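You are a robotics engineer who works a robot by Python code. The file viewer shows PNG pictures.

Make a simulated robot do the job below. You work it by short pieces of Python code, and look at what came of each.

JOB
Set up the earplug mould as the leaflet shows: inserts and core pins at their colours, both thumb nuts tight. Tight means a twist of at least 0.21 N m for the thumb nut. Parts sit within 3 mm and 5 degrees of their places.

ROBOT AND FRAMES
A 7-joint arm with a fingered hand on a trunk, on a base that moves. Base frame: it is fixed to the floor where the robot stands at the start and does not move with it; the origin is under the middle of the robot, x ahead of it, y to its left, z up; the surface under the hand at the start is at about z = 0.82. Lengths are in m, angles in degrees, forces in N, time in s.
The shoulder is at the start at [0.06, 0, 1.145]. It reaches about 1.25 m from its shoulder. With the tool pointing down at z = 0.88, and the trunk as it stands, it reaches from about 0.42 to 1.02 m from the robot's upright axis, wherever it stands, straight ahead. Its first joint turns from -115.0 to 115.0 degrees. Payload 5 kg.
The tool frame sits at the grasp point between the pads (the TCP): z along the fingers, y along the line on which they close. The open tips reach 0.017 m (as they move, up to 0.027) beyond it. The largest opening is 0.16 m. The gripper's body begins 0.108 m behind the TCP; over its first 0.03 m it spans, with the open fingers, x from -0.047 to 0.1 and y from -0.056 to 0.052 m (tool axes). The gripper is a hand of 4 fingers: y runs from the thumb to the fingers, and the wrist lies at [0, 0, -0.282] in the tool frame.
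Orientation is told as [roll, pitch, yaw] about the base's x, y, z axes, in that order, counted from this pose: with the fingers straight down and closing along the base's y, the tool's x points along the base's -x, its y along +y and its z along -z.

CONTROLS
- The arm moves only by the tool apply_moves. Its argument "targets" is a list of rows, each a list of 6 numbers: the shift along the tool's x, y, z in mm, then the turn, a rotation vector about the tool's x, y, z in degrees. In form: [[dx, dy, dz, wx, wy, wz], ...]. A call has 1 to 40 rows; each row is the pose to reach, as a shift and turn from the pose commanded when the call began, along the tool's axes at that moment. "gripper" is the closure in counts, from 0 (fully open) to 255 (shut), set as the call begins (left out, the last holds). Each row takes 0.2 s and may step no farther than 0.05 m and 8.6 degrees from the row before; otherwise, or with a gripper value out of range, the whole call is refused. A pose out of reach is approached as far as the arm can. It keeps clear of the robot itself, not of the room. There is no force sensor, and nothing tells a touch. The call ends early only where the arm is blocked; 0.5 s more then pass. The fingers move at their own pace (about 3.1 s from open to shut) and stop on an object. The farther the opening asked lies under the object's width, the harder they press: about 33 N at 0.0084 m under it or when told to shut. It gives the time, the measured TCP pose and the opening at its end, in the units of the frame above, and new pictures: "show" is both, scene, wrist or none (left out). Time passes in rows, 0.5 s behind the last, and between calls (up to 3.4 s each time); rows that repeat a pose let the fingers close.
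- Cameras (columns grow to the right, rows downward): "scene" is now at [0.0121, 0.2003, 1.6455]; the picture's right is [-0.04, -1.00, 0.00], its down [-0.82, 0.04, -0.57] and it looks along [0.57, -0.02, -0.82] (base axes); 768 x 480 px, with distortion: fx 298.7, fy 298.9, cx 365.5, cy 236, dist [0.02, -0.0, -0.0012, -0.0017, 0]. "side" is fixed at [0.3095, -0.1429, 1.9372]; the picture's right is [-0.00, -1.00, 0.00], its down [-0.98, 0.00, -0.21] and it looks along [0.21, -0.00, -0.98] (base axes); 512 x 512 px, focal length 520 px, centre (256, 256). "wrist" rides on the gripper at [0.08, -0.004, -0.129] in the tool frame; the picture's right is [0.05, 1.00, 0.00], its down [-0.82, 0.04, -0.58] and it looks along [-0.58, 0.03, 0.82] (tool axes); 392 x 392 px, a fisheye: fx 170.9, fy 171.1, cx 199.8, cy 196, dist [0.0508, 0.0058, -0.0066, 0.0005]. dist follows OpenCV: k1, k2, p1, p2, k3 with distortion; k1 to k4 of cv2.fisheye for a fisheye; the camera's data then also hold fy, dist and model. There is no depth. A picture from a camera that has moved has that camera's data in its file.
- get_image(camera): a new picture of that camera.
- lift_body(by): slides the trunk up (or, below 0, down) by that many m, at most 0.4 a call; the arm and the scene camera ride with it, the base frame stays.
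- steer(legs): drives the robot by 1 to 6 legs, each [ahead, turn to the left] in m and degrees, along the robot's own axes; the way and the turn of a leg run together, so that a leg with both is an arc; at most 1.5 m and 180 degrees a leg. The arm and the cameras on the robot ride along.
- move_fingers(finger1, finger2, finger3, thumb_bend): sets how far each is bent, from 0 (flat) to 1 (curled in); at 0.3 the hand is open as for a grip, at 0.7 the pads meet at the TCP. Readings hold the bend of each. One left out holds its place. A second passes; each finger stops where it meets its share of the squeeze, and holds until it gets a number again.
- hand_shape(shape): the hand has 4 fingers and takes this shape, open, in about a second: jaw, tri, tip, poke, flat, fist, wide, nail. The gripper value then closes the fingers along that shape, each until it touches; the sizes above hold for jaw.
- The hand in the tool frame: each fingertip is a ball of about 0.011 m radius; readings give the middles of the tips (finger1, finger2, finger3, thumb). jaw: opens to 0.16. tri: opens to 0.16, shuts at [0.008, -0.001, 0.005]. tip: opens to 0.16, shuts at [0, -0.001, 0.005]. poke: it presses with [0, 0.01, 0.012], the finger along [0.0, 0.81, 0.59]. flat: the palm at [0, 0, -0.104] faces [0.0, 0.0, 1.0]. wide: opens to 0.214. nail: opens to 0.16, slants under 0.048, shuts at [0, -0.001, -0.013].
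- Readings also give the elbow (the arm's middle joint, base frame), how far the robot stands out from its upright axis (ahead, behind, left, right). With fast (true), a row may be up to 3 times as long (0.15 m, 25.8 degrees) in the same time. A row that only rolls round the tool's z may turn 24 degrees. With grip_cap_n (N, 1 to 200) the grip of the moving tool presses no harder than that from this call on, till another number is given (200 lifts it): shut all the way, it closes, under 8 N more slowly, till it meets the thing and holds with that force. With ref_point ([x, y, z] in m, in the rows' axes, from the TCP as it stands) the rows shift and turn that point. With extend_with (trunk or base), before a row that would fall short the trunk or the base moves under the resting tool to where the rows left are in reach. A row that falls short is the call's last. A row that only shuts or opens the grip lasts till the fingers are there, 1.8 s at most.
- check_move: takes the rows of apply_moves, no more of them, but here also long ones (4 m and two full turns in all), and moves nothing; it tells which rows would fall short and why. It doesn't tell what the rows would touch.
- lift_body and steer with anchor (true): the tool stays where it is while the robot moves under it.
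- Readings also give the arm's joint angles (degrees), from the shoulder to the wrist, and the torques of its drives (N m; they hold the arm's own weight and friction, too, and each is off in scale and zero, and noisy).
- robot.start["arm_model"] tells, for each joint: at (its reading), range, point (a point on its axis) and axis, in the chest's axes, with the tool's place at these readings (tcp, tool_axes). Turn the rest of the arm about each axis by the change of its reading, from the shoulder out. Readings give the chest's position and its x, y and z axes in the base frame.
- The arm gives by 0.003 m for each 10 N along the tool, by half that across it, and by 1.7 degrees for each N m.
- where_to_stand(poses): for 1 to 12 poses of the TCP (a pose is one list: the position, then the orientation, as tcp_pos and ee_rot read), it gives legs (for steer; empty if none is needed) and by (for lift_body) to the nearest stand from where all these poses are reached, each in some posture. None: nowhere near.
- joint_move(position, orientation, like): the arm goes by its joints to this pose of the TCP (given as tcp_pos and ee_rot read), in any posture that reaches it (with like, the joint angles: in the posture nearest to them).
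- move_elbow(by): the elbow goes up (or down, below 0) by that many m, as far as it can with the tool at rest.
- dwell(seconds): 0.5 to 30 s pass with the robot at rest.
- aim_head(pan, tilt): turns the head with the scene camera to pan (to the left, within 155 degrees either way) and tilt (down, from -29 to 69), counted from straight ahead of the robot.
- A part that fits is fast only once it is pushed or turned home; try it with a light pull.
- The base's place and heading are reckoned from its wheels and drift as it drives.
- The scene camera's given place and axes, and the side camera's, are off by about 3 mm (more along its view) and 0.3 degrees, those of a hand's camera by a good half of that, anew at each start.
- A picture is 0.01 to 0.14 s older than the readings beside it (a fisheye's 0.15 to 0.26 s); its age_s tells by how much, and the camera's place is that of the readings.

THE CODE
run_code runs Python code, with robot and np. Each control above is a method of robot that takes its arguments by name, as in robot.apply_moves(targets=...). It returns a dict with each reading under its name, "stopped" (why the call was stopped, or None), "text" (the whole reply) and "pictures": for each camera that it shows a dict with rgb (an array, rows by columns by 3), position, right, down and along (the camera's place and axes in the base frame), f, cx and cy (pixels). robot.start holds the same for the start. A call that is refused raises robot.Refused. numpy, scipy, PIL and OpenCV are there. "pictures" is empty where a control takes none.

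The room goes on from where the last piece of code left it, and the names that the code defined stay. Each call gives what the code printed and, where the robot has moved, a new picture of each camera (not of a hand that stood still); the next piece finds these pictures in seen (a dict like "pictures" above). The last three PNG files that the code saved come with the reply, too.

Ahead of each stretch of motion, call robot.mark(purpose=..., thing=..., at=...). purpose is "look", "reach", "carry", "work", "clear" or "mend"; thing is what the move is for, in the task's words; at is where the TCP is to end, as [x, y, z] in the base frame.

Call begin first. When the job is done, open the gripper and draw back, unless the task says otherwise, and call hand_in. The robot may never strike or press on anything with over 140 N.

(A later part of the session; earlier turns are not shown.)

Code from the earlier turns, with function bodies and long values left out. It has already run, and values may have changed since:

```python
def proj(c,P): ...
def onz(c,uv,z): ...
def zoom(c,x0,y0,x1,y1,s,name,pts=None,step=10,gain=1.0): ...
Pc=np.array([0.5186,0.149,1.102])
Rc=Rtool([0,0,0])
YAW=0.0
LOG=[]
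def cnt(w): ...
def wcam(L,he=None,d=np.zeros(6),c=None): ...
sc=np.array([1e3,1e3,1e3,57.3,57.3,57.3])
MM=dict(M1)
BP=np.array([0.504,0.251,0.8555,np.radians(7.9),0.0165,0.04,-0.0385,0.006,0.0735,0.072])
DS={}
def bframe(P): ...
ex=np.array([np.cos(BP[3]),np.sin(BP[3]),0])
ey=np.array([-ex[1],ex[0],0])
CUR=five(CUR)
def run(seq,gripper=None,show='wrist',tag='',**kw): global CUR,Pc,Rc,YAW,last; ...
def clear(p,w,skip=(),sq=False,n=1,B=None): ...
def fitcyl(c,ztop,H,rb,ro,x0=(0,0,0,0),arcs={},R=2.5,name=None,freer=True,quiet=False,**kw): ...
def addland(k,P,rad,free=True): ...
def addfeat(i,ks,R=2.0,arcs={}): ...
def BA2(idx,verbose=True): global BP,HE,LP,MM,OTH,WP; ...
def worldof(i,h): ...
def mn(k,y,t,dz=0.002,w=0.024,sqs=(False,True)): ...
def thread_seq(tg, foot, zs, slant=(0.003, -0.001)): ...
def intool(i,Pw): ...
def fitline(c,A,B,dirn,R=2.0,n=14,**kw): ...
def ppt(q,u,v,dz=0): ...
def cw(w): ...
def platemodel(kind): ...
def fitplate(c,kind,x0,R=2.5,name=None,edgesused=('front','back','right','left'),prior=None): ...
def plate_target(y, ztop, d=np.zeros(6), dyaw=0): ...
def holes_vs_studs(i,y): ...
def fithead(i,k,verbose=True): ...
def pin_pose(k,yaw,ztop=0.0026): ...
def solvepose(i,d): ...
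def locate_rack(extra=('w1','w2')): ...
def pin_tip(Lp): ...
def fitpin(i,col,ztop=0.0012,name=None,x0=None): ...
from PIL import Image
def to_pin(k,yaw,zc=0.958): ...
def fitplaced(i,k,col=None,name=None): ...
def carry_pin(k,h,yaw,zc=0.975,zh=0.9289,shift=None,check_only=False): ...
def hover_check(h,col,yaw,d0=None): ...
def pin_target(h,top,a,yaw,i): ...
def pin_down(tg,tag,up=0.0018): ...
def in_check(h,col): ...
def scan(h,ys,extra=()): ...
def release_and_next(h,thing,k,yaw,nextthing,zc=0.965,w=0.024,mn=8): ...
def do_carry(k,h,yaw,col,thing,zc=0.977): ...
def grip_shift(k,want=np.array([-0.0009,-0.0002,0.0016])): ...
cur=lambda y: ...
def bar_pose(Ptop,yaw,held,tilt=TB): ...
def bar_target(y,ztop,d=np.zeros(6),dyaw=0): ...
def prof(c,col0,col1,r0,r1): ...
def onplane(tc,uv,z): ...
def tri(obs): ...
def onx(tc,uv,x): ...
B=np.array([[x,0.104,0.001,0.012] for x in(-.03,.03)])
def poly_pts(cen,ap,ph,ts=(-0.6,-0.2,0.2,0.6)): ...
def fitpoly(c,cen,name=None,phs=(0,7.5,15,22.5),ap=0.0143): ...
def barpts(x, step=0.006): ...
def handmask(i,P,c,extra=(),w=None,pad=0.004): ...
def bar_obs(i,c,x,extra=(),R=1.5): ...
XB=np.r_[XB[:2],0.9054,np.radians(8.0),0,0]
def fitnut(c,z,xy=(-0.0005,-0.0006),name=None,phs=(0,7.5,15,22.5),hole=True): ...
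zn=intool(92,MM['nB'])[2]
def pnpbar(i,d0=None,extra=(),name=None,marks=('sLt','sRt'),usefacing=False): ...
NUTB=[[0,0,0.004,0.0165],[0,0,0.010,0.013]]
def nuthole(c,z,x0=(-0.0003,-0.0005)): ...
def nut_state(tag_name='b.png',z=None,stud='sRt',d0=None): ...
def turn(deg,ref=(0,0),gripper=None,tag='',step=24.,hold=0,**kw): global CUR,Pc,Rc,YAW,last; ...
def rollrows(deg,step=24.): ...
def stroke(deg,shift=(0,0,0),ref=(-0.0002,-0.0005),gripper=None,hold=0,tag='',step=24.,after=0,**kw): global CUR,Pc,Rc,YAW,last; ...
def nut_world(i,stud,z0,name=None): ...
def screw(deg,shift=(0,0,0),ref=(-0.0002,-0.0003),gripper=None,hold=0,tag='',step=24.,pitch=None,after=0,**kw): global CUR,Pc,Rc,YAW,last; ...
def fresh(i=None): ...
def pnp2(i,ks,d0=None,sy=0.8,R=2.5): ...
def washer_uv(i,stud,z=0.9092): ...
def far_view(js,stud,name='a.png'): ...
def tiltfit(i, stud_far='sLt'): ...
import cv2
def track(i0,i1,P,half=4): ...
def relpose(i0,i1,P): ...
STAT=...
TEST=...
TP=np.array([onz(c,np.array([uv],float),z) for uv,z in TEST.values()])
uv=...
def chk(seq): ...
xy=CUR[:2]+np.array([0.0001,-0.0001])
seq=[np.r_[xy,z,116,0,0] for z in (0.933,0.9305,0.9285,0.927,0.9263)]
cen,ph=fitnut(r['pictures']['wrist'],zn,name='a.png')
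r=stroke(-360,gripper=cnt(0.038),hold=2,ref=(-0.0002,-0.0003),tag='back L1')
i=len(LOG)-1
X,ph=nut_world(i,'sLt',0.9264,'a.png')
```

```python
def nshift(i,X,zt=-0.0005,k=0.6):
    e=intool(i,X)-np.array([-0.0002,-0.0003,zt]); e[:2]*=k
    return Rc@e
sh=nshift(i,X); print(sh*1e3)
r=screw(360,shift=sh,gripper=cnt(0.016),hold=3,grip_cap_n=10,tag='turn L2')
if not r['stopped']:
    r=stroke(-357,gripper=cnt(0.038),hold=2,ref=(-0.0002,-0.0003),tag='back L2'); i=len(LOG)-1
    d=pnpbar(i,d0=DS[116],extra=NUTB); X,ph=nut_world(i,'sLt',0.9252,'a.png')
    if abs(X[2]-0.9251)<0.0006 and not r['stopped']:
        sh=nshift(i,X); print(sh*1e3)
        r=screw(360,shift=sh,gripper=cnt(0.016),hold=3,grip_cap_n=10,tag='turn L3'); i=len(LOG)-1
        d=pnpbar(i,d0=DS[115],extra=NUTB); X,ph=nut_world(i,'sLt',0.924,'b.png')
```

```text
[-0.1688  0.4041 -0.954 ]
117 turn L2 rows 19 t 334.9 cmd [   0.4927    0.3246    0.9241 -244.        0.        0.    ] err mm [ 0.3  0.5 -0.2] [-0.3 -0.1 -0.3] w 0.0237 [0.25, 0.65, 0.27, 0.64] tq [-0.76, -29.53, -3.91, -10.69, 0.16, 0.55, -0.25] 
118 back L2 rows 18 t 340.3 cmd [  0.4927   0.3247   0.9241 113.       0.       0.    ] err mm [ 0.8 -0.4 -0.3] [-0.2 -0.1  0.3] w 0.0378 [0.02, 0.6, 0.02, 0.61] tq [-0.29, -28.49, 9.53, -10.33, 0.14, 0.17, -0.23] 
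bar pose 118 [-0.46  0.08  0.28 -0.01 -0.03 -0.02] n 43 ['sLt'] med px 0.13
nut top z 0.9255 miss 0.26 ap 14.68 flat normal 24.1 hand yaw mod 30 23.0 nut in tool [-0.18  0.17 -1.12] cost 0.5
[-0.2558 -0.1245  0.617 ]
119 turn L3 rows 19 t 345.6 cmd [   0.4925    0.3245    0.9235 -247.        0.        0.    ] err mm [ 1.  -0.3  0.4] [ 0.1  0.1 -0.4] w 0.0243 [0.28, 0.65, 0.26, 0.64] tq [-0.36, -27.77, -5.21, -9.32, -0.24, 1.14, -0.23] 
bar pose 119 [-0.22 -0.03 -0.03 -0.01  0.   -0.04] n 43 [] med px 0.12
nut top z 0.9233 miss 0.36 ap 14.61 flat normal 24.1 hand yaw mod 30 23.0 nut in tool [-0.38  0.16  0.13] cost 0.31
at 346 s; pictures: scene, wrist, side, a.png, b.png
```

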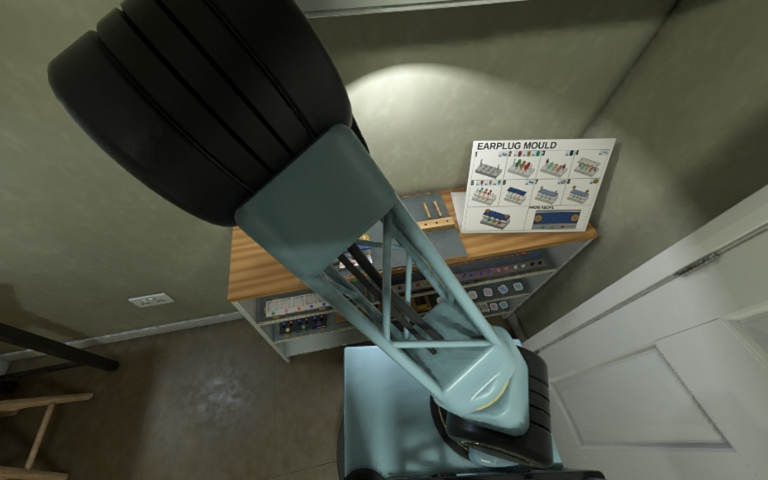

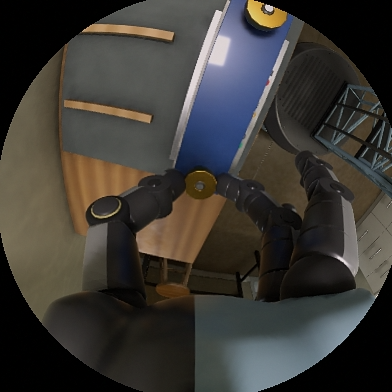

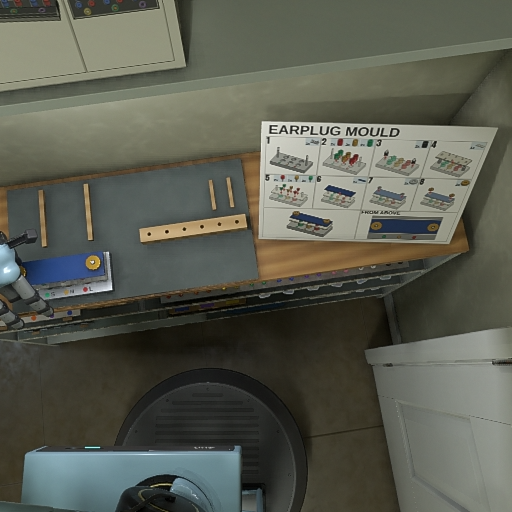

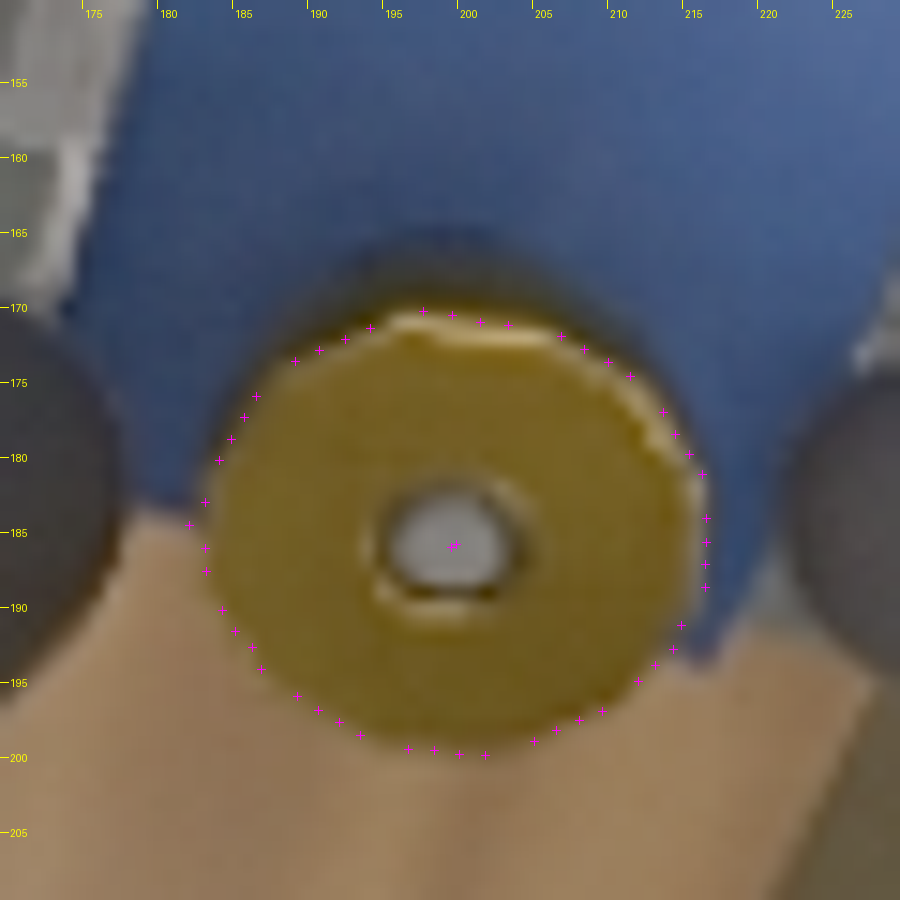

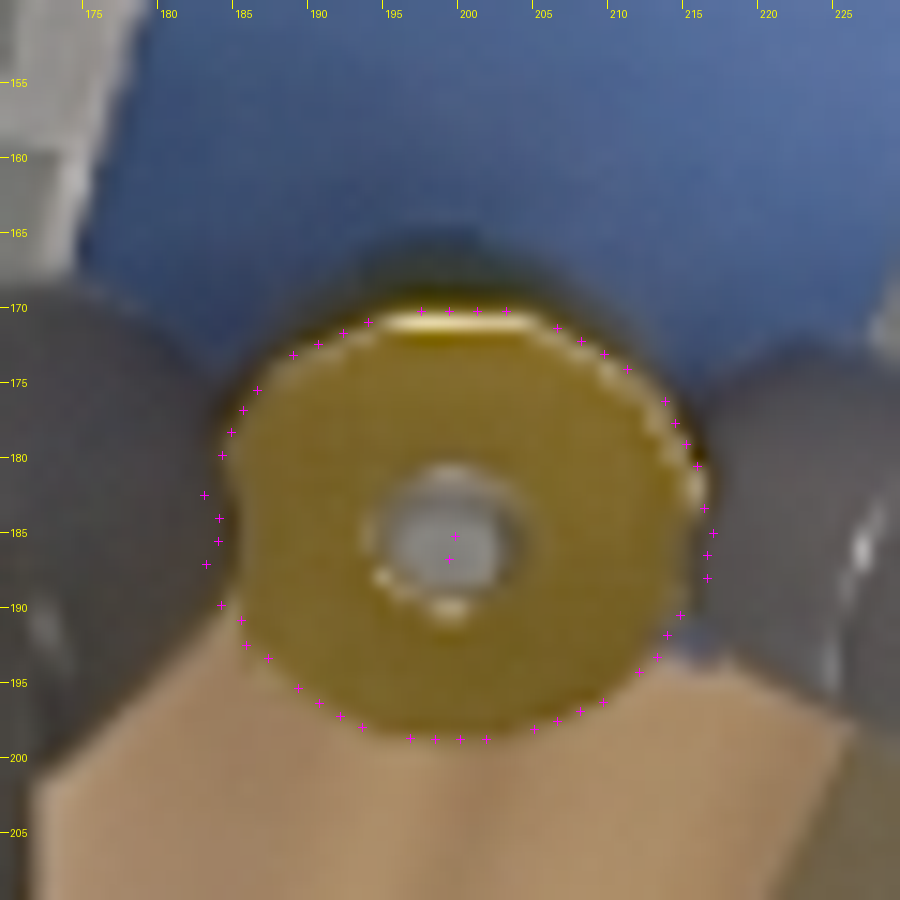

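```python
r=stroke(-360,gripper=cnt(0.038),hold=2,ref=(-0.0002,-0.0003),tag='back L3'); i=len(LOG)-1
d=pnpbar(i,d0=DS[118],extra=NUTB); X,ph=nut_world(i,'sLt',0.924,'a.png'); iL0=i
sh=nshift(i,X,zt=-0.0008); print(sh*1e3)
if not r['stopped'] and abs(X[2]-0.924)<0.001:
    r=screw(195,shift=sh,gripper=cnt(0.012),hold=3,grip_cap_n=20,tag='turn L4a'); i=len(LOG)-1
    print(r['fingertips'],r['joint angles'])
    d=pnpbar(i,d0=DS[iL0],extra=NUTB); X,ph=nut_world(i,'sLt',0.9233,'b.png')
```

```text
120 back L3 rows 18 t 351.0 cmd [  0.4925   0.3245   0.9235 113.       0.       0.    ] err mm [ 0.5 -0.2  0.3] [-0.1 -0.2  0.1] w 0.0379 [0.01, 0.61, 0.02, 0.6] tq [0.34, -28.48, 9.24, -9.91, 0.2, 0.14, -0.27] 
bar pose 120 [-0.98 -0.38  0.23 -0.02 -0.    0.15] n 43 ['sLt'] med px 0.14
nut top z 0.924 miss 0.24 ap 14.53 flat normal 21.6 hand yaw mod 30 23.0 nut in tool [-0.41 -0.8  -0.32] cost 0.65
[ 0.2247  0.2349 -0.4798]
121 turn L4a rows 13 t 354.7 cmd [  0.4932   0.3253   0.9223 -82.       0.       0.    ] err mm [ 0.5  0.4 -0.3] [ 0.1  0.  -0.2] w 0.0241 [0.27, 0.65, 0.17, 0.64] tq [-0.41, -30.31, 1.58, -10.9, 0.01, 0.23, -0.23] 
[[0.0302, 0.0956, 0.0037], [0.0006, 0.0214, 0.006], [-0.0305, 0.106, 0.0006], [0.0003, -0.0245, 0.0032]] [-36.2, 26.6, 0.7, 121.5, -0.4, 31.8, 29.5]
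bar pose 121 [-0.35  0.03  0.23  0.11  0.01  0.63] n 62 ['sLt', 'sRt'] med px 0.12
nut top z 0.9238 miss 0.14 ap 14.01 flat normal 6.4 hand yaw mod 30 8.0 nut in tool [-0.3  -0.46 -1.27] cost 0.58
at 355 s; pictures: scene, wrist, side, a.png, b.png
```

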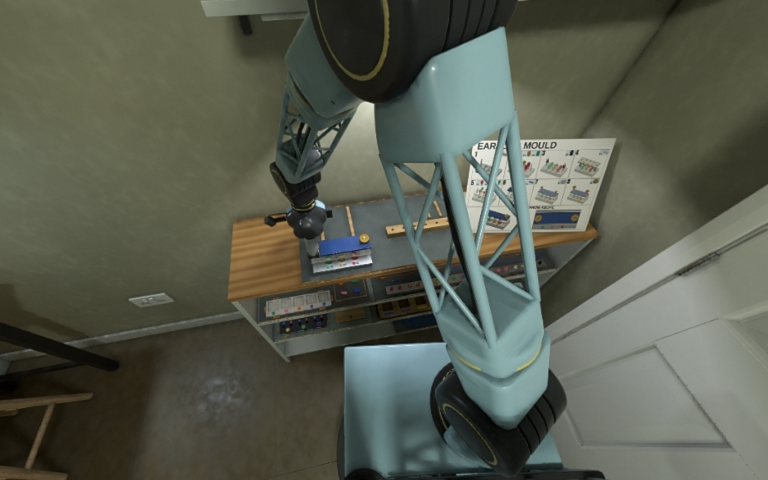

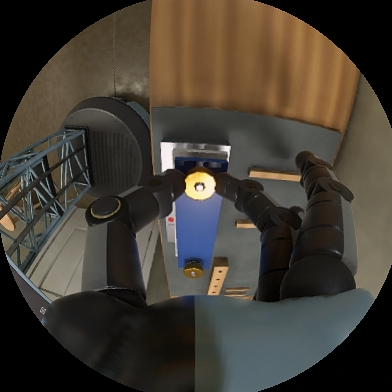

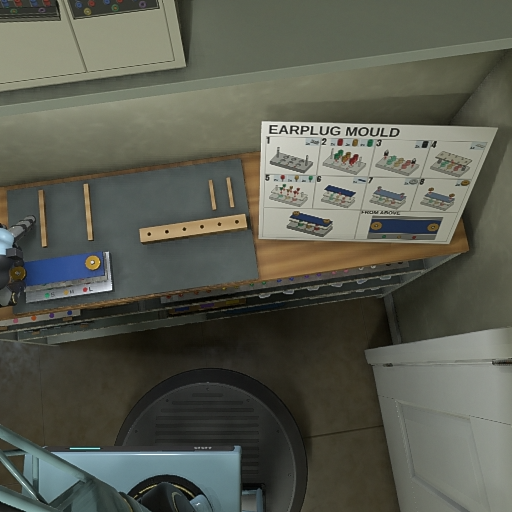

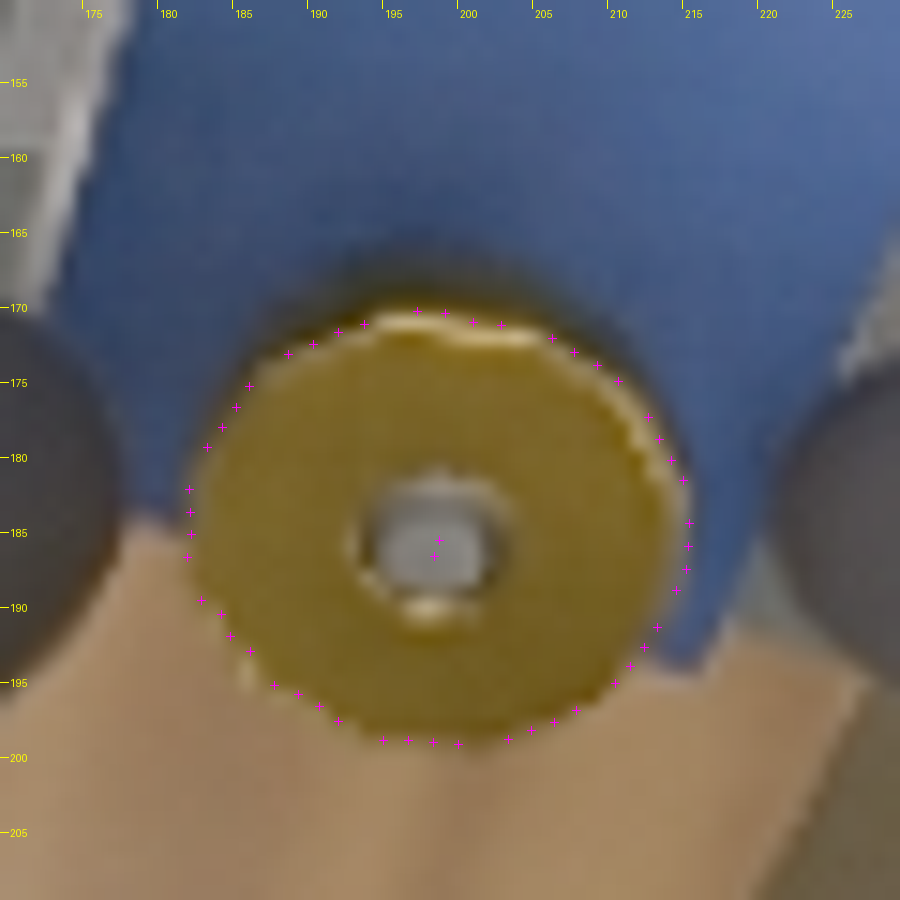

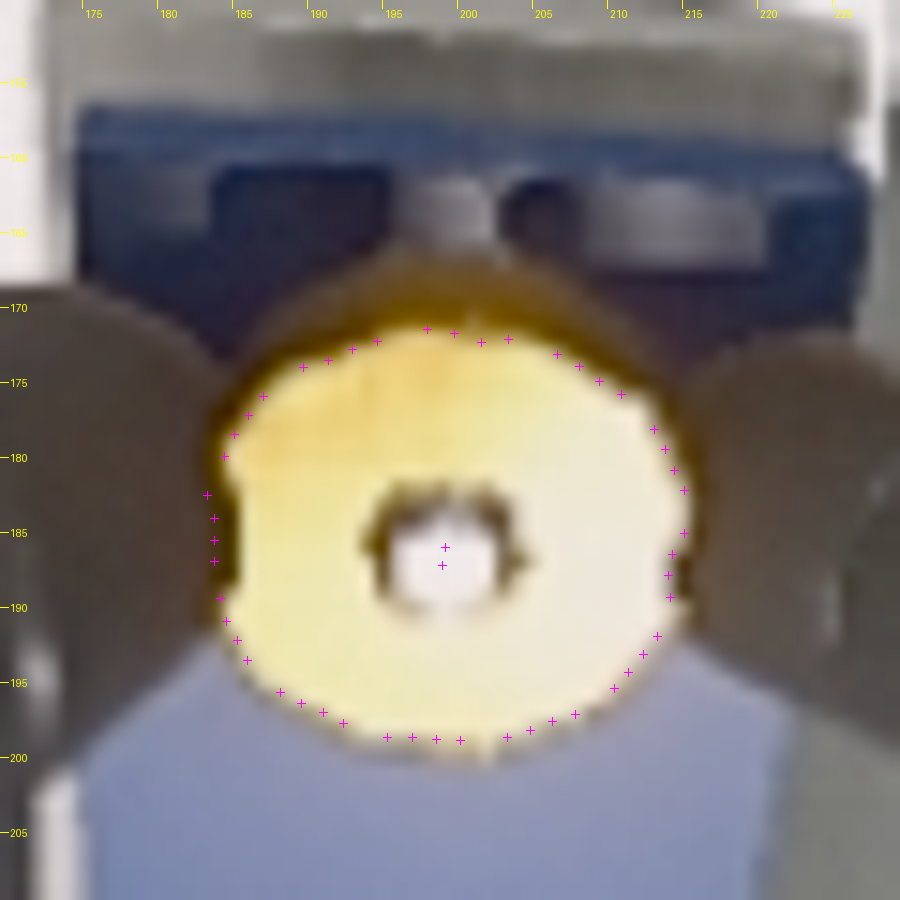

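```python
T0=-0.22; TOT={'L':3*360+195,'R':4*360-155}
def tstep(deg,who,step=15,**kw):
    r=screw(deg,step=step,tag='tighten '+who,**kw); TOT[who]+=deg
    print('   total',TOT[who],'twist',round(r['joint torques'][6]-T0,2),'yaw lag',round((r['ee_rot'][2]-CUR[3]+180)%360-180,1),r['fingertips'])
    return r
for k in range(3):
    r=tstep(25,'L')
    if r['stopped'] or r['joint torques'][6]-T0>0.1: break
i=len(LOG)-1
d=pnpbar(i,d0=DS[121],extra=NUTB); X,ph=nut_world(i,'sLt',0.9233,'b.png')
```

```text
122 tighten L rows 3 t 355.7 cmd [   0.4932    0.3252    0.9222 -107.        0.        0.    ] err mm [ 0.7  0.6 -0.2] [ 0.  -0.2 -0.1] w 0.0241 [0.27, 0.65, 0.17, 0.64] tq [-0.76, -29.42, 0.28, -12.04, 0.09, -0.1, -0.2] 
   total 1300 twist 0.02 yaw lag -0.1 [[0.0302, 0.0956, 0.0037], [0.0006, 0.0214, 0.006], [-0.0305, 0.106, 0.0006], [0.0003, -0.0245, 0.0032]]
123 tighten L rows 3 t 356.6 cmd [   0.4933    0.325     0.9221 -132.        0.        0.    ] err mm [ 0.5  0.7 -0.2] [0. 0. 0.] w 0.0241 [0.27, 0.65, 0.17, 0.64] tq [-0.24, -28.82, -0.21, -11.91, 0.06, -0.12, -0.25] 
   total 1325 twist -0.03 yaw lag 0.0 [[0.0302, 0.0956, 0.0037], [0.0006, 0.0214, 0.006], [-0.0305, 0.106, 0.0006], [0.0003, -0.0245, 0.0032]]
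124 tighten L rows 3 t 357.5 cmd [   0.4932    0.3249    0.922  -157.        0.        0.    ] err mm [ 0.5  0.7 -0.1] [-0.1 -0.  -0.2] w 0.0241 [0.27, 0.65, 0.17, 0.64] tq [-0.15, -29.06, -0.86, -11.39, 0.13, 0.16, -0.3] 
   total 1350 twist -0.08 yaw lag -0.2 [[0.0302, 0.0956, 0.0037], [0.0006, 0.0214, 0.006], [-0.0296, 0.1054, 0.0001], [0.0003, -0.0245, 0.0032]]
bar pose 124 [-0.17  0.01  0.27  0.01  0.   -0.09] n 20 ['sLt'] med px 0.12
nut top z 0.9233 miss 0.16 ap 14.24 flat normal 19.2 hand yaw mod 30 23.0 nut in tool [-0.66 -0.19 -0.94] cost 0.45
at 357 s; pictures: scene, wrist, side, b.png
```

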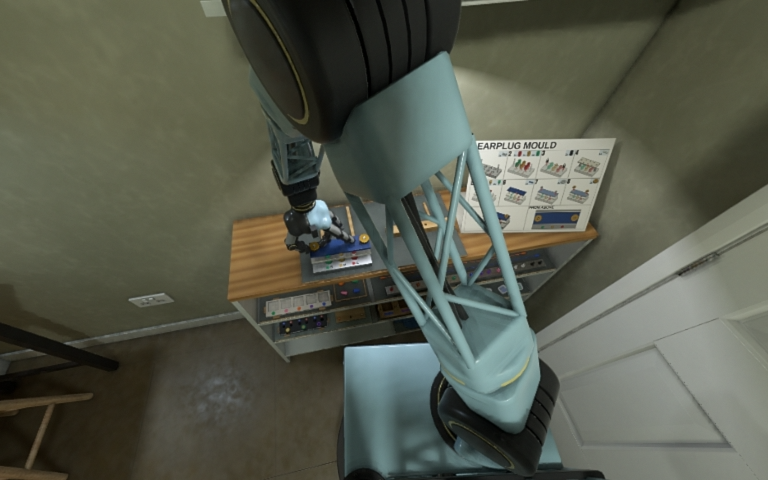

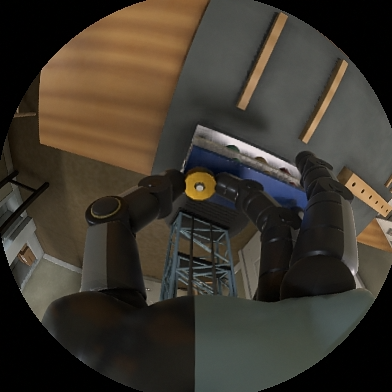

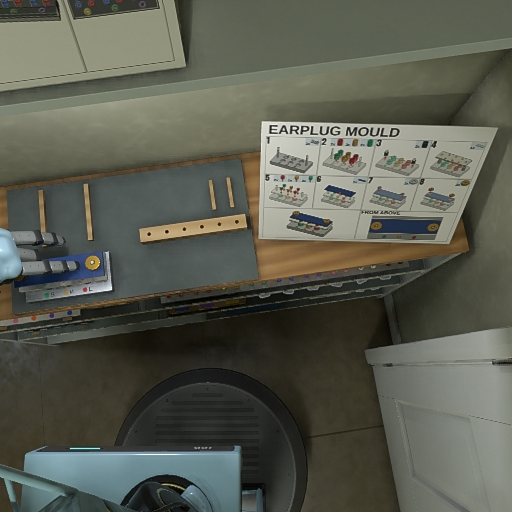

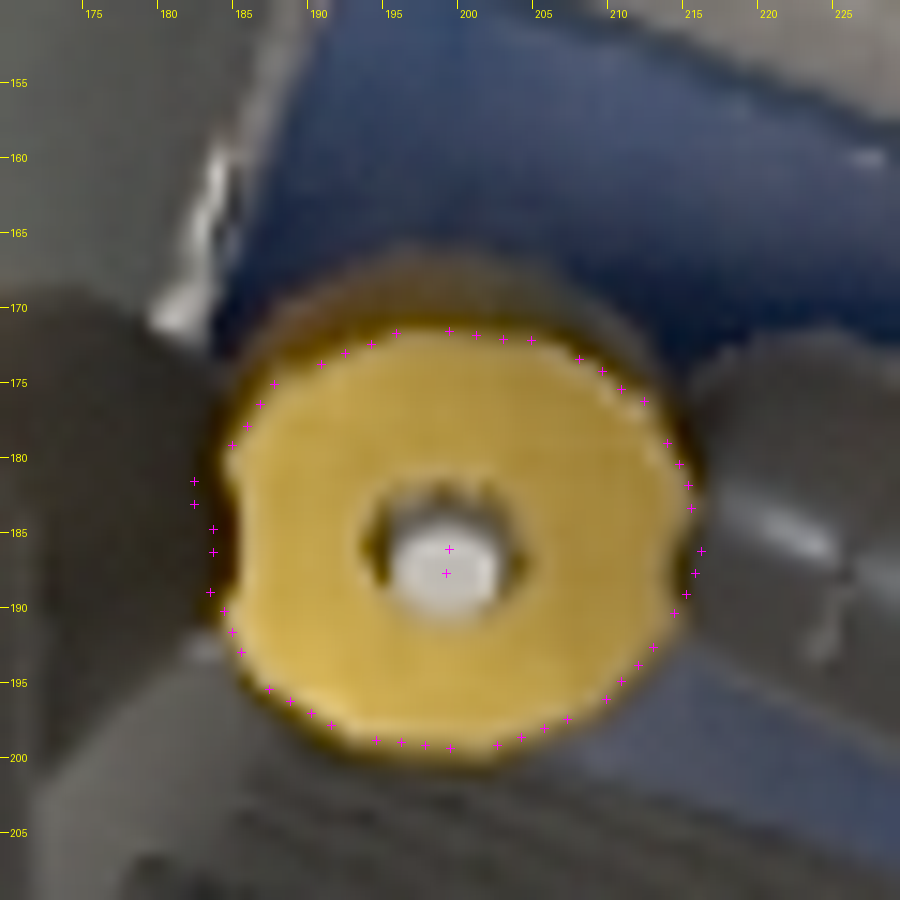

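```python
for k in range(3):
    r=tstep(30,'L',step=20)
    if r['stopped'] or abs(r['joint torques'][6]-T0)>0.12: break
i=len(LOG)-1
d=pnpbar(i,d0=DS[124],extra=NUTB); X,ph=nut_world(i,'sLt',0.9233,'b.png'); print(r["joints allow a turn about the tool's z of"])
```

```text
125 tighten L rows 3 t 358.5 cmd [   0.4931    0.3247    0.9219 -187.        0.        0.    ] err mm [ 0.4  0.6 -0.1] [-0.4  0.2 -0.2] w 0.024 [0.27, 0.65, 0.17, 0.64] tq [0.9, -28.07, -3.92, -10.35, -0.38, 0.21, -0.2] 
   total 1380 twist 0.02 yaw lag -0.2 [[0.0302, 0.0956, 0.0037], [0.0006, 0.0214, 0.006], [-0.0296, 0.1054, 0.0001], [0.0003, -0.0245, 0.0032]]
126 tighten L rows 3 t 359.4 cmd [   0.4929    0.3247    0.9218 -217.        0.        0.    ] err mm [ 1.4  0.2 -0.2] [-0.3 -0.  -0.1] w 0.0221 [0.27, 0.67, 0.17, 0.64] tq [0.65, -28.46, -4.32, -10.26, -0.04, 0.42, -0.19] 
   total 1410 twist 0.03 yaw lag -0.1 [[0.0302, 0.0956, 0.0037], [-0.0005, 0.0177, 0.005], [-0.0296, 0.1054, 0.0001], [-0.0002, -0.0227, 0.0027]]
127 tighten L rows 3 t 360.4 cmd [   0.4927    0.3248    0.9217 -247.        0.        0.    ] err mm [ 1.6  0.2 -0. ] [ 0.   0.2 -0.2] w 0.0213 [0.27, 0.67, 0.17, 0.65] tq [1.12, -28.27, -6.4, -9.2, -0.36, 0.57, -0.16] 
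   total 1440 twist 0.06 yaw lag -0.2 [[0.0302, 0.0956, 0.0037], [-0.0005, 0.0177, 0.005], [-0.0296, 0.1054, 0.0001], [-0.0002, -0.0227, 0.0027]]
bar pose 127 [-0.74  0.2  -1.45  1.15 -0.09  1.11] n 38 ['sLt'] med px 0.39
nut top z 0.922 miss 0.06 ap 14.51 flat normal 20.6 hand yaw mod 30 23.0 nut in tool [ 0.12 -0.36 -1.7 ] cost 0.37
[40.0, -360.0]
at 360 s; pictures: scene, wrist, side, b.png
```

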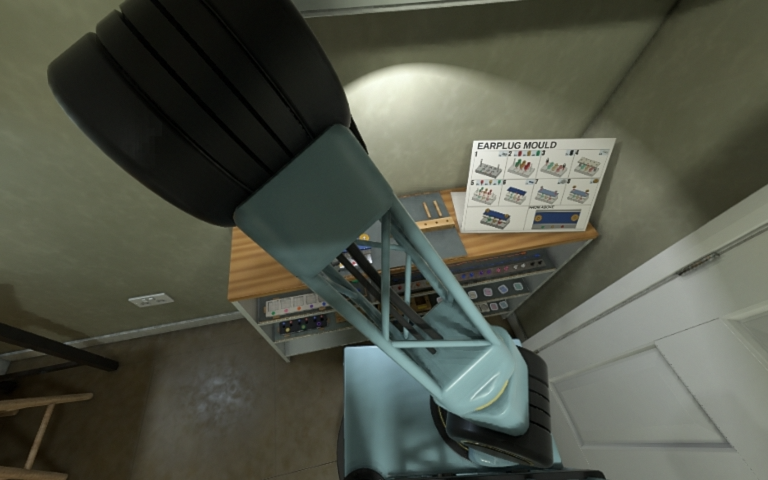

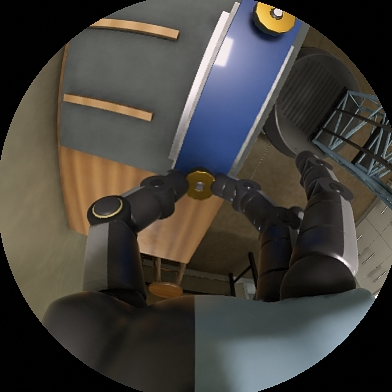

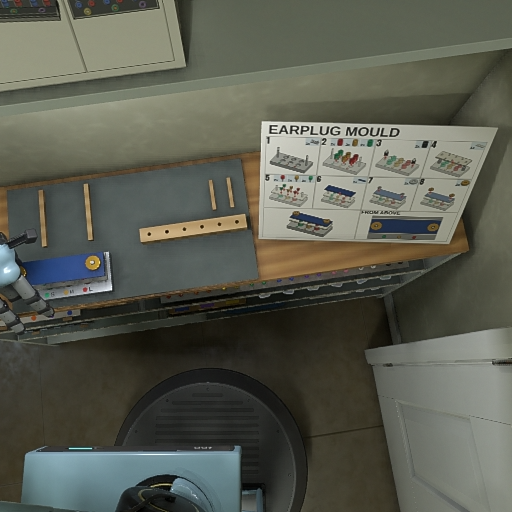

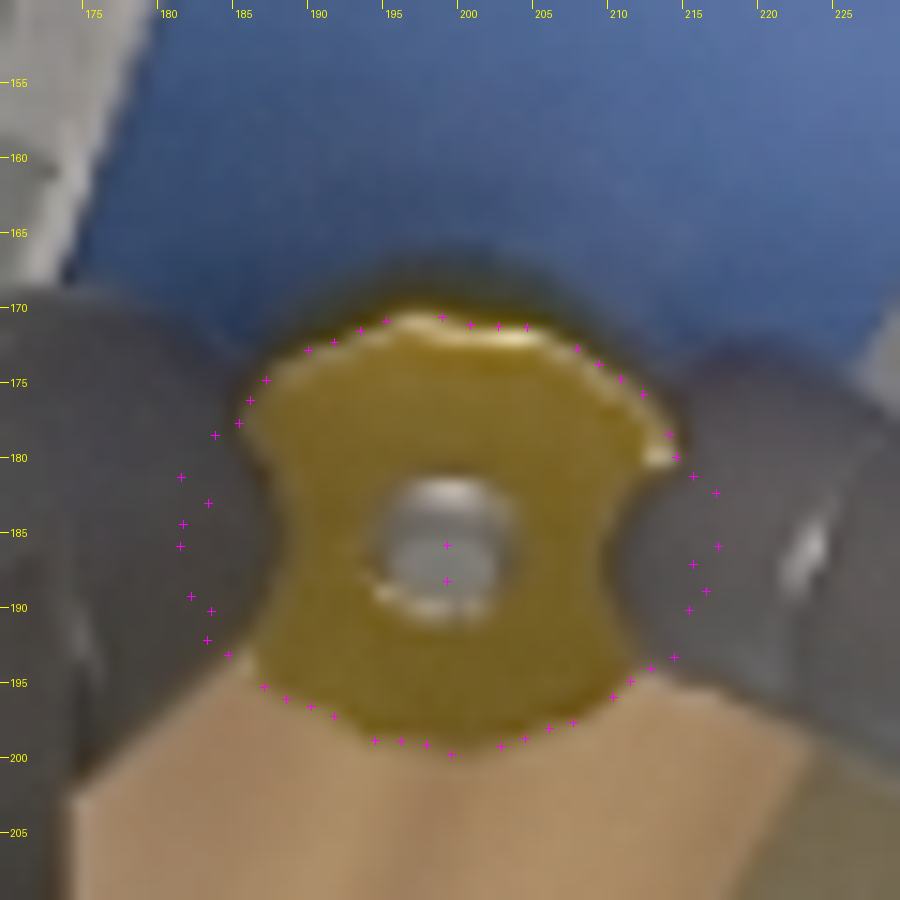

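```python
def still(tag='still'):
    g=robot.get_image(camera='wrist')
    LOG.append(dict(tag=tag,P=Pc.copy(),R=Rc.copy(),yaw=YAW,r={**LOG[-1]['r'],'pictures':g['pictures']})); return len(LOG)-1
i=still(); iS=i
d=pnpbar(i,d0=DS[119],extra=NUTB)
a=LOG[120]['r']['pictures']['wrist']['rgb']; b=LOG[i]['r']['pictures']['wrist']['rgb']
f=lambda im:np.array(Image.fromarray((255*(im[0:215,150:320]/255.)**(1/1.3)).astype(np.uint8)).resize((170*5,215*5),Image.BICUBIC))
Image.fromarray(np.hstack([f(a),f(b)])).save('a.png')
print(STAT)
```

```text
bar pose 128 [-0.52  0.08 -1.12  1.17 -0.1   1.03] n 40 ['sLt'] med px 0.41
[[0.5943 0.045  0.8567]
 [0.5888 0.0826 0.8567]
 [0.5998 0.1041 0.8567]
 [0.5709 0.0998 0.8567]
 [0.7053 0.2304 0.8436]
 [0.5807 0.2122 0.8436]
 [0.69   0.3261 0.8436]
 [0.3914 0.5666 0.83  ]
 [0.424  0.369  0.8314]]
at 360 s; pictures: a.png
```

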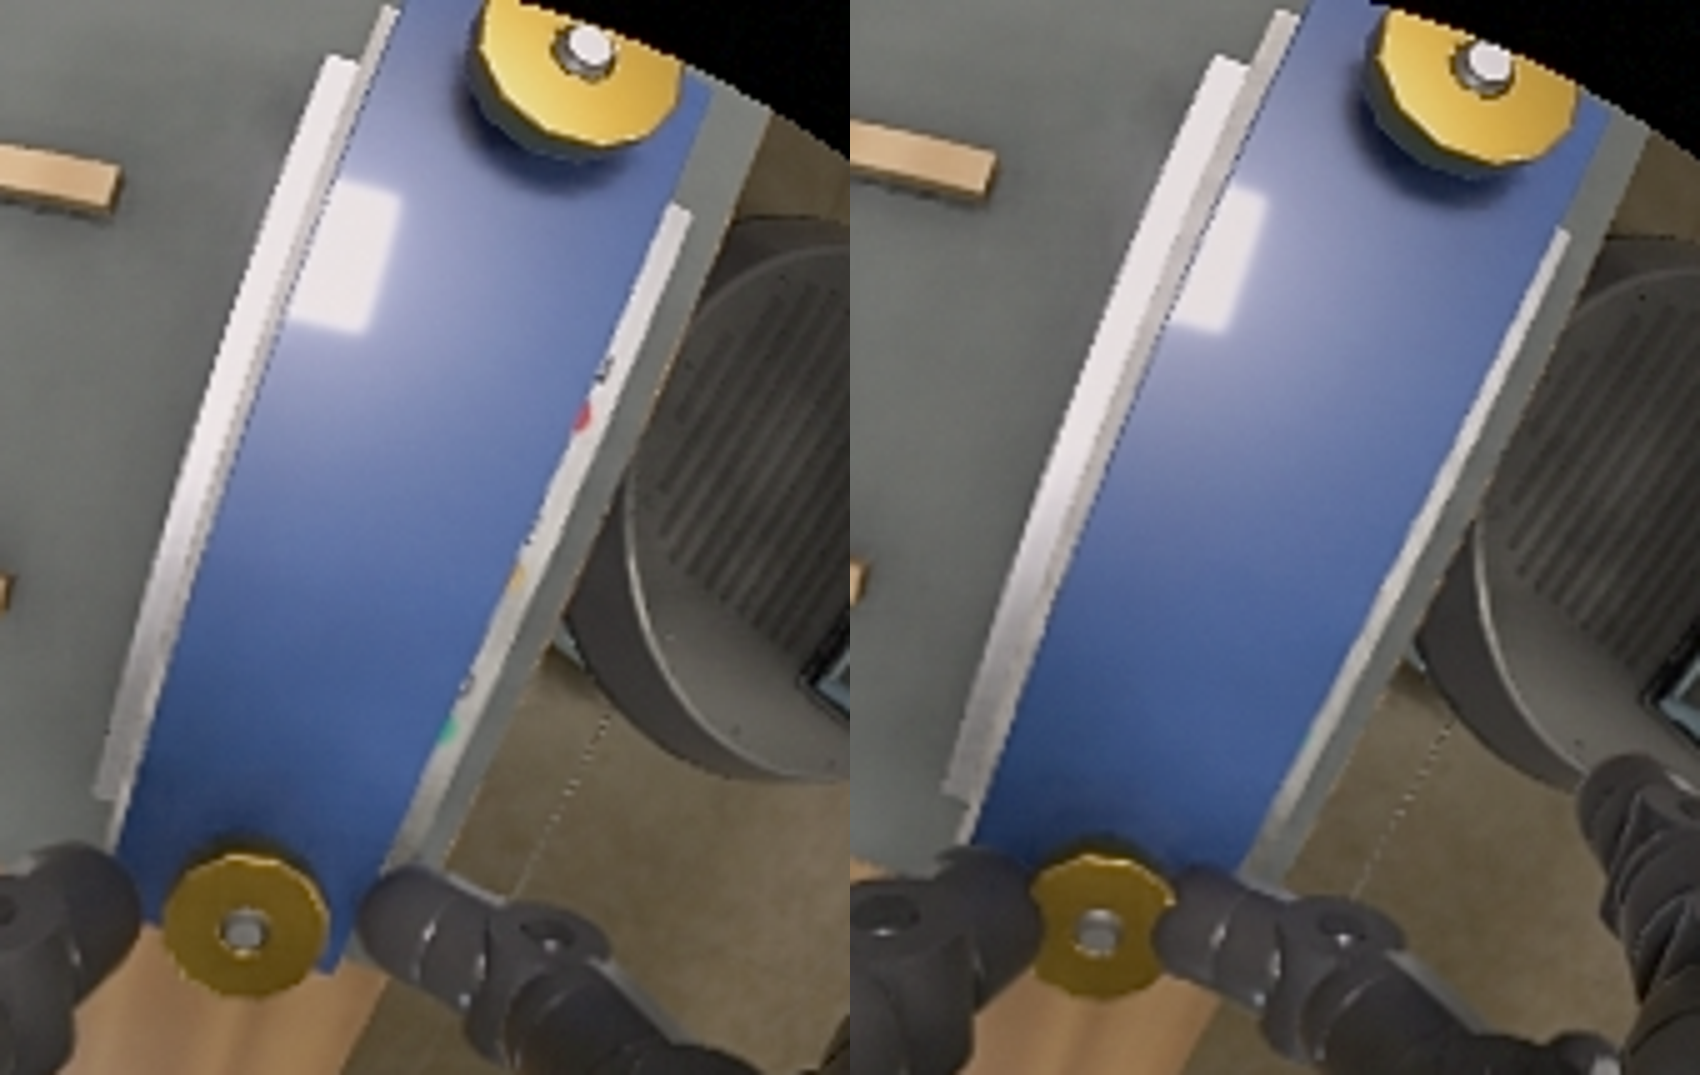

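```python
print(XB, TP, TEST)
f=lambda im:np.array(Image.fromarray((255*(im/255.)**(1/1.3)).astype(np.uint8)).resize((392*3,392*3),Image.BICUBIC))
c0=wcam(LOG[120],d=DS[120]); zoom(c0,40,0,392,300,4,'a.png',gain=1.3,step=20)
c1=wcam(LOG[128],d=DS[119]); zoom(c1,40,0,392,300,4,'b.png',gain=1.3,step=20)
print(LOG[128]['r']['pictures']['wrist'].get('age_s'),LOG[127]['r']['pictures']['wrist'].get('age_s'))
```

```text
[0.5035 0.2515 0.9054 0.1396 0.     0.    ] [[0.5513 0.1687 0.8534]
 [0.4694 0.1564 0.8534]
 [0.5256 0.3464 0.8534]
 [0.5151 0.3436 0.9054]
 [0.4669 0.3355 0.9054]
 [0.4962 0.3155 0.9085]
 [0.4927 0.3228 0.9258]
 [0.5403 0.1669 0.9   ]] {'base near L': ((173.5, 136.5), 0.8534), 'base near R': ((239, 154.5), 0.8534), 'base far': ((154.3, 236), 0.8534), 'bar far L': ((155, 261.5), 0.9054), 'bar far R': ((185.5, 266.8), 0.9054), 'washer L': ((171.5, 257.5), 0.9085), 'stud L': ((171, 270.5), 0.9258), 'bar near L': ((178.3, 152.5), 0.9)}
0.208 0.208
at 360 s; pictures: a.png, b.png
```

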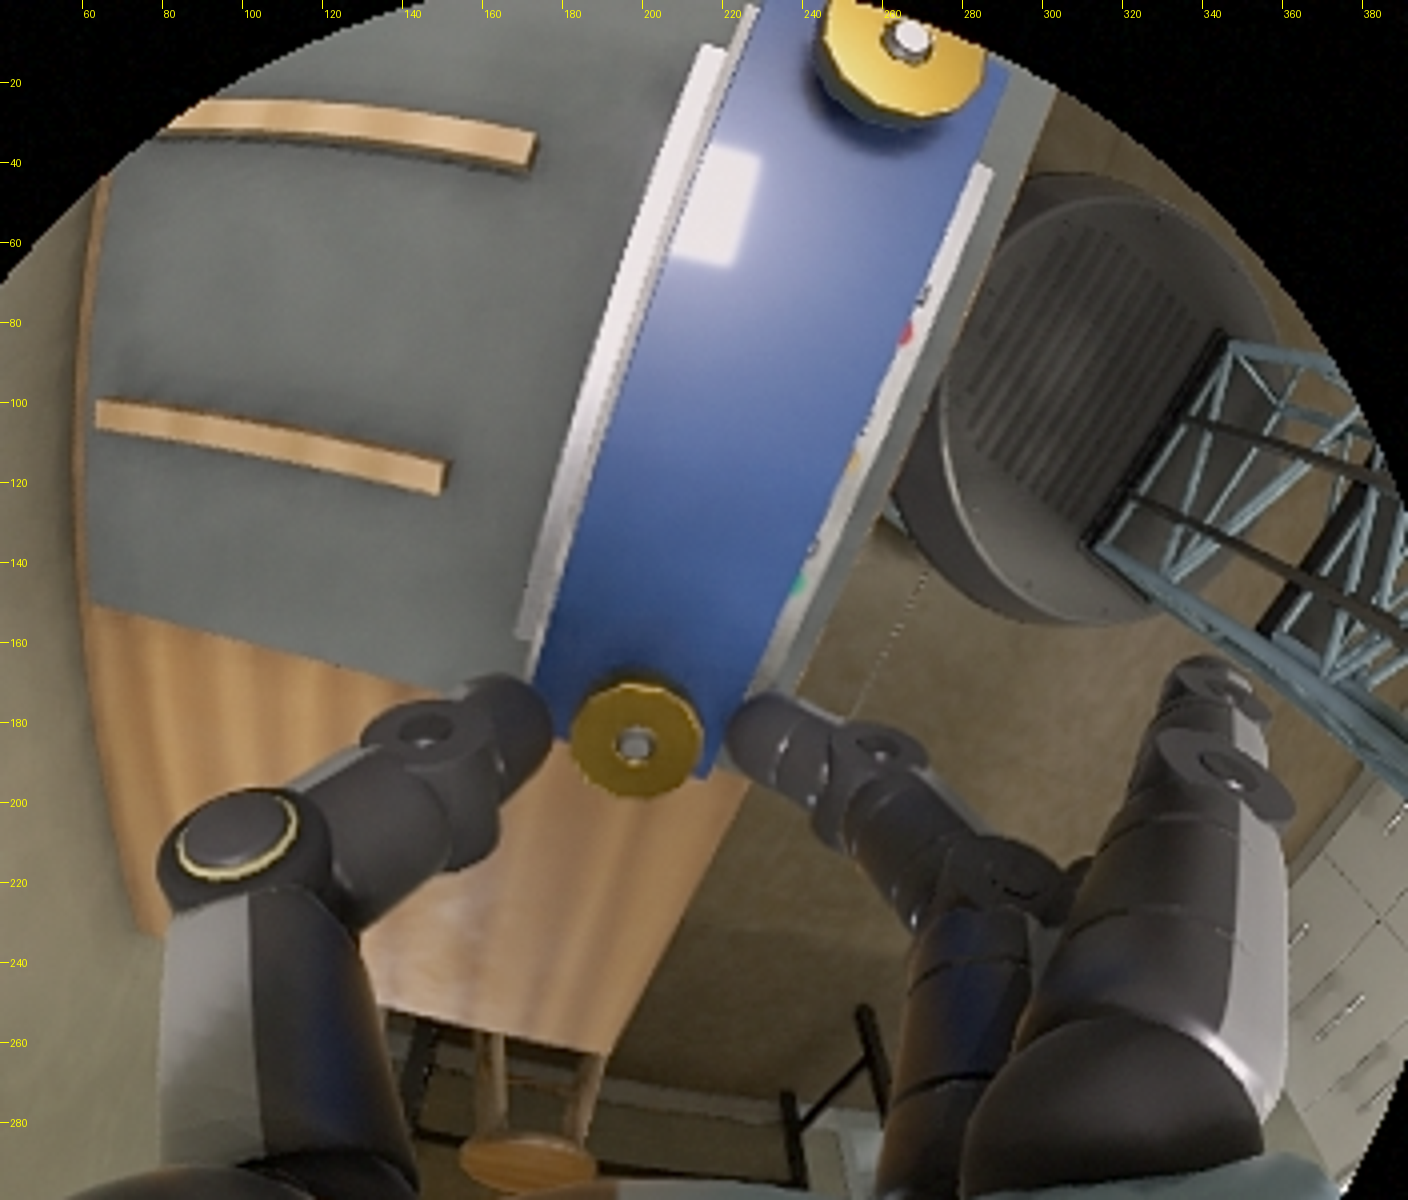

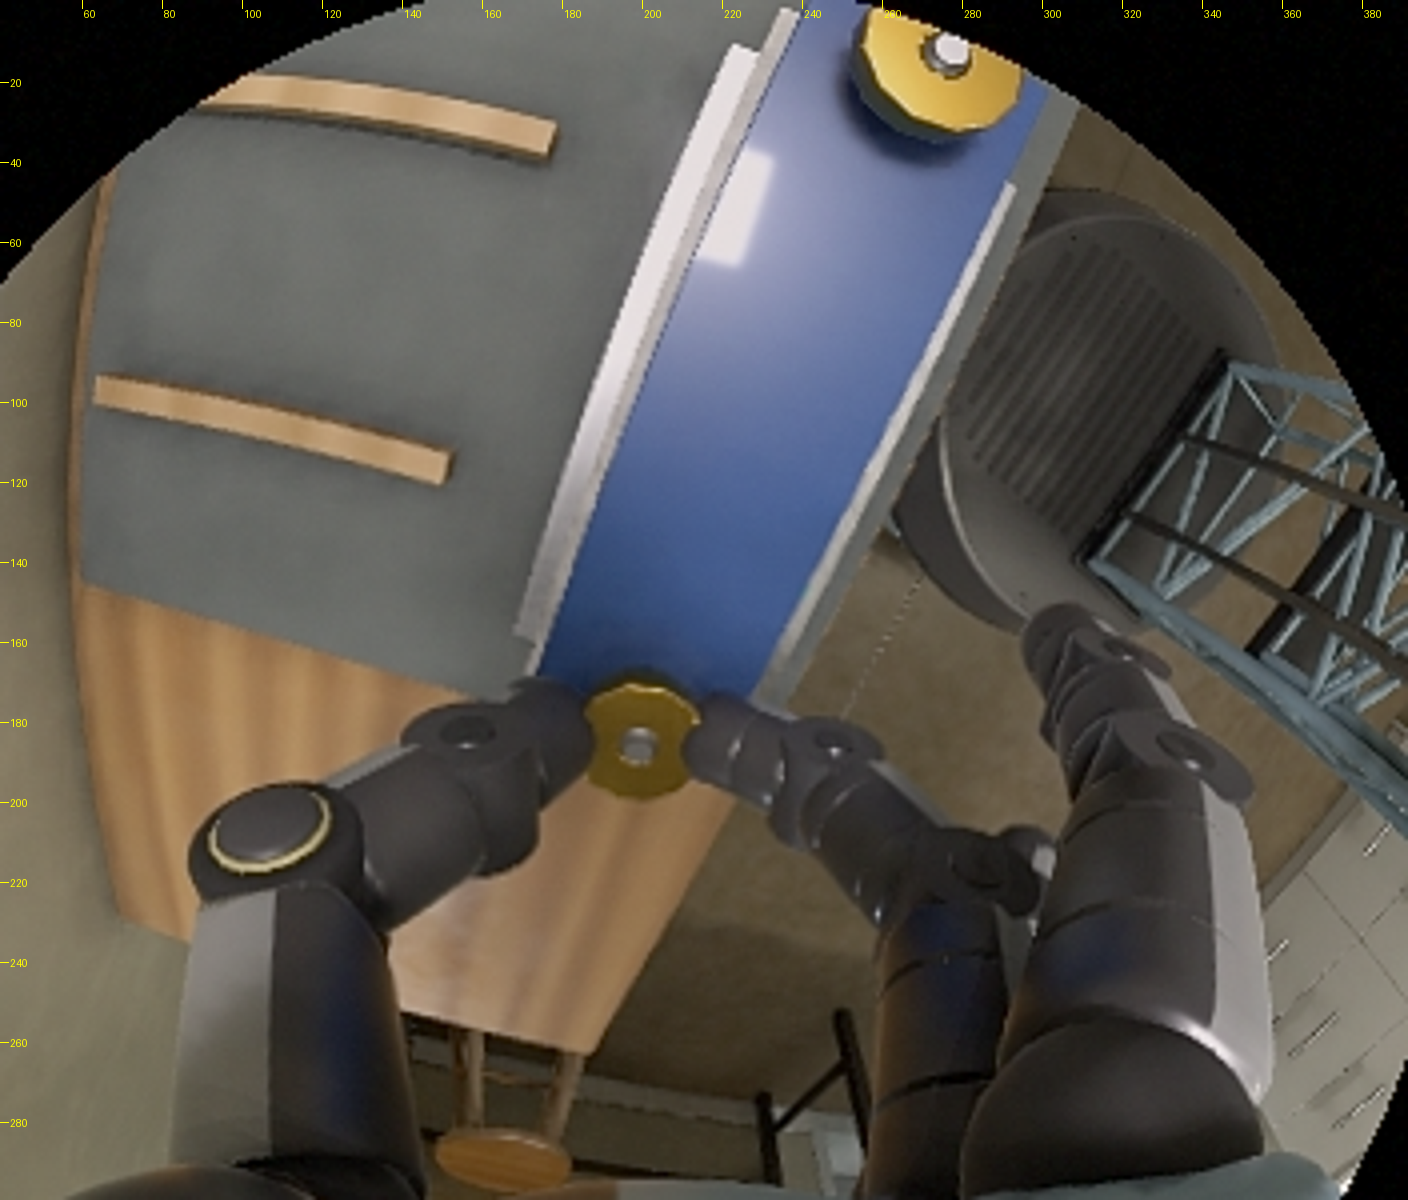

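```python
c0=wcam(LOG[120],d=DS[120])
SP=[((172.5,36),0.8436),((150.5,118),0.8436),((64,103),0.8436),((62,150.5),0.8314),((190.5,263),0.83),((74,231),0.83),((123,165),0.8314),((110,28),0.8436),((243,144+0),0.8314)][:8]
ST=np.array([onz(c0,np.array([p]),z)[0] for p,z in SP])
def track2(i0,i1,P,half=4):
    return track(i0,i1,P,half)
DS[128]=np.array([-0.0005,0,0,0,0,np.radians(2.5)]); relpose(120,128,ST); relpose(120,128,ST)
TS={'base far R':((215,11),0.8534),'base far L':((169,158.5),0.8534),'base near R':((286.5,42),0.8534),'plate far R':((226.5,1.5),0.8836),'stud R':((267,9),0.9258),'nutR':((258,27),0.9233),'studL':((198.4,186),0.9258)}
PP=np.array([onz(c0,np.array([p]),z)[0] for p,z in TS.values()]); uv=track(120,128,PP); c1=wcam(LOG[128],d=DS[128])
for k,P,u in zip(TS,PP,uv): print(k,(u-proj(c1,[P])[0]).round(2),((bframe(onz(c1,u[None],P[2]))-bframe(P[None]))*1e3).round(2))
# warp picture 120 on the bar's top plane and show both
def ortho(c,z,u0=-0.06,u1=0.06,v0=-0.1,v1=0.1,res=0.00025):
    uu,vv=np.meshgrid(np.arange(u1,u0,-res),np.arange(v0,v1,res)); P=BP[:2]+uu[...,None]*ex[:2]+vv[...,None]*ey[:2]
    P=np.c_[P.reshape(-1,2),np.full(uu.size,z)]; q=proj(c,P).reshape(*uu.shape,2).astype(np.float32)
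    im=cv2.remap(c['rgb'],q[...,0],q[...,1],cv2.INTER_CUBIC); return (255*(im/255.)**(1/1.3)).astype(np.uint8)
import cv2
A=ortho(c0,0.9054); B=ortho(c1,0.9054)
for im in(A,B):
    for u in(-0.025,0.025,0): im[::8,int(round((0.06-u)/0.00025))]=(255,0,255)
    for v in(-0.074,0.074): im[int(round((v+0.1)/0.00025)),::8]=(255,0,255)
Image.fromarray(np.hstack([A,B])).resize((1440,1200),Image.BICUBIC).save('a.png')
```

```text
Traceback (most recent call last):
  File "code187", line 6, in <module>
    DS[128]=np.array([-0.0005,0,0,0,0,np.radians(2.5)]); relpose(120,128,ST); relpose(120,128,ST)
                                                         ~~~~~~~^^^^^^^^^^^^
  File "code165", line 15, in relpose
    uv=track(i0,i1,P); L=LOG[i1]
  File "code165", line 8, in track
    W=onz(c0,q0,X[2]); q1=proj(c1,W); smp=lambda g,q:np.stack([map_coordinates(g[...,k],[q[:,1],q[:,0]],order=3,mode='nearest') for k in range(3)],1)
                ~^^^
IndexError: invalid index to scalar variable.
at 360 s; pictures: none, as the robot has not moved
```

```python
import cv2
o1=lambda c,p,z:np.array(onz(c,np.array([p],float),z)).reshape(-1,3)[0]
ST=np.array([o1(c0,p,z) for p,z in SP])
DS[128]=np.array([-0.0005,0,0,0,0,np.radians(2.5)]); relpose(120,128,ST); relpose(120,128,ST)
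TS={'base far R':((215,11),0.8534),'base far L':((169,158.5),0.8534),'base near R':((286.5,42),0.8534),'plate far R':((226.5,1.5),0.8836),'stud R':((267,9),0.9258),'nutR':((258,27),0.9233),'studL':((198.4,186),0.9258)}
PP=np.array([o1(c0,p,z) for p,z in TS.values()]); uv=track(120,128,PP); c1=wcam(LOG[128],d=DS[128])
for k,P,u in zip(TS,PP,uv): print(k,(u-proj(c1,[P])[0]).round(2),((bframe(o1(c1,u,P[2]))-bframe(P))*1e3).round(2))
def ortho(c,z,u0=-0.06,u1=0.06,v0=-0.1,v1=0.1,res=0.00025):
    uu,vv=np.meshgrid(np.arange(u1,u0,-res),np.arange(v0,v1,res)); P=BP[:2]+uu[...,None]*ex[:2]+vv[...,None]*ey[:2]
    P=np.c_[P.reshape(-1,2),np.full(uu.size,z)]; q=proj(c,P).reshape(*uu.shape,2).astype(np.float32)
    im=cv2.remap(c['rgb'],q[...,0],q[...,1],cv2.INTER_CUBIC); return (255*(im/255.)**(1/1.3)).astype(np.uint8)
A=ortho(c0,0.9054); B=ortho(c1,0.9054)
for im in(A,B):
    for u in(-0.025,0.025,0): im[::8,int(round((0.06-u)/0.00025))]=(255,0,255)
    for v in(-0.074,0.074): im[int(round((v+0.1)/0.00025)),::8]=(255,0,255)
Image.fromarray(np.hstack([A,B])).resize((1440,1200),Image.BICUBIC).save('a.png')
```

```text
128 rel pose [-1.53 -0.42 -0.07  0.26  0.03  2.58] res px [-0.08 -0.02 -0.37  0.1  -0.07 -0.19 -0.16 -0.19  0.01 -0.04  0.19  0.13  0.82  0.1   0.68  0.03]
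128 rel pose [-1.53 -0.42 -0.07  0.26  0.03  2.58] res px [-0.08 -0.02 -0.37  0.1  -0.07 -0.19 -0.16 -0.19  0.01 -0.04  0.19  0.13  0.82  0.1   0.68  0.03]
base far R [0.17 0.47] [-0.35  0.46]
base far L [0.88 0.36] [-1.17  0.11]
base near R [1.56 1.41] [-2.3   0.41]
plate far R [0.43 0.76] [-0.61  0.58]
stud R [0.34 0.88] [-0.45  0.51]
nutR [0.32 0.74] [-0.4  0.4]
studL [0.97 0.25] [-0.87 -0.05]
at 360 s; pictures: a.png
```

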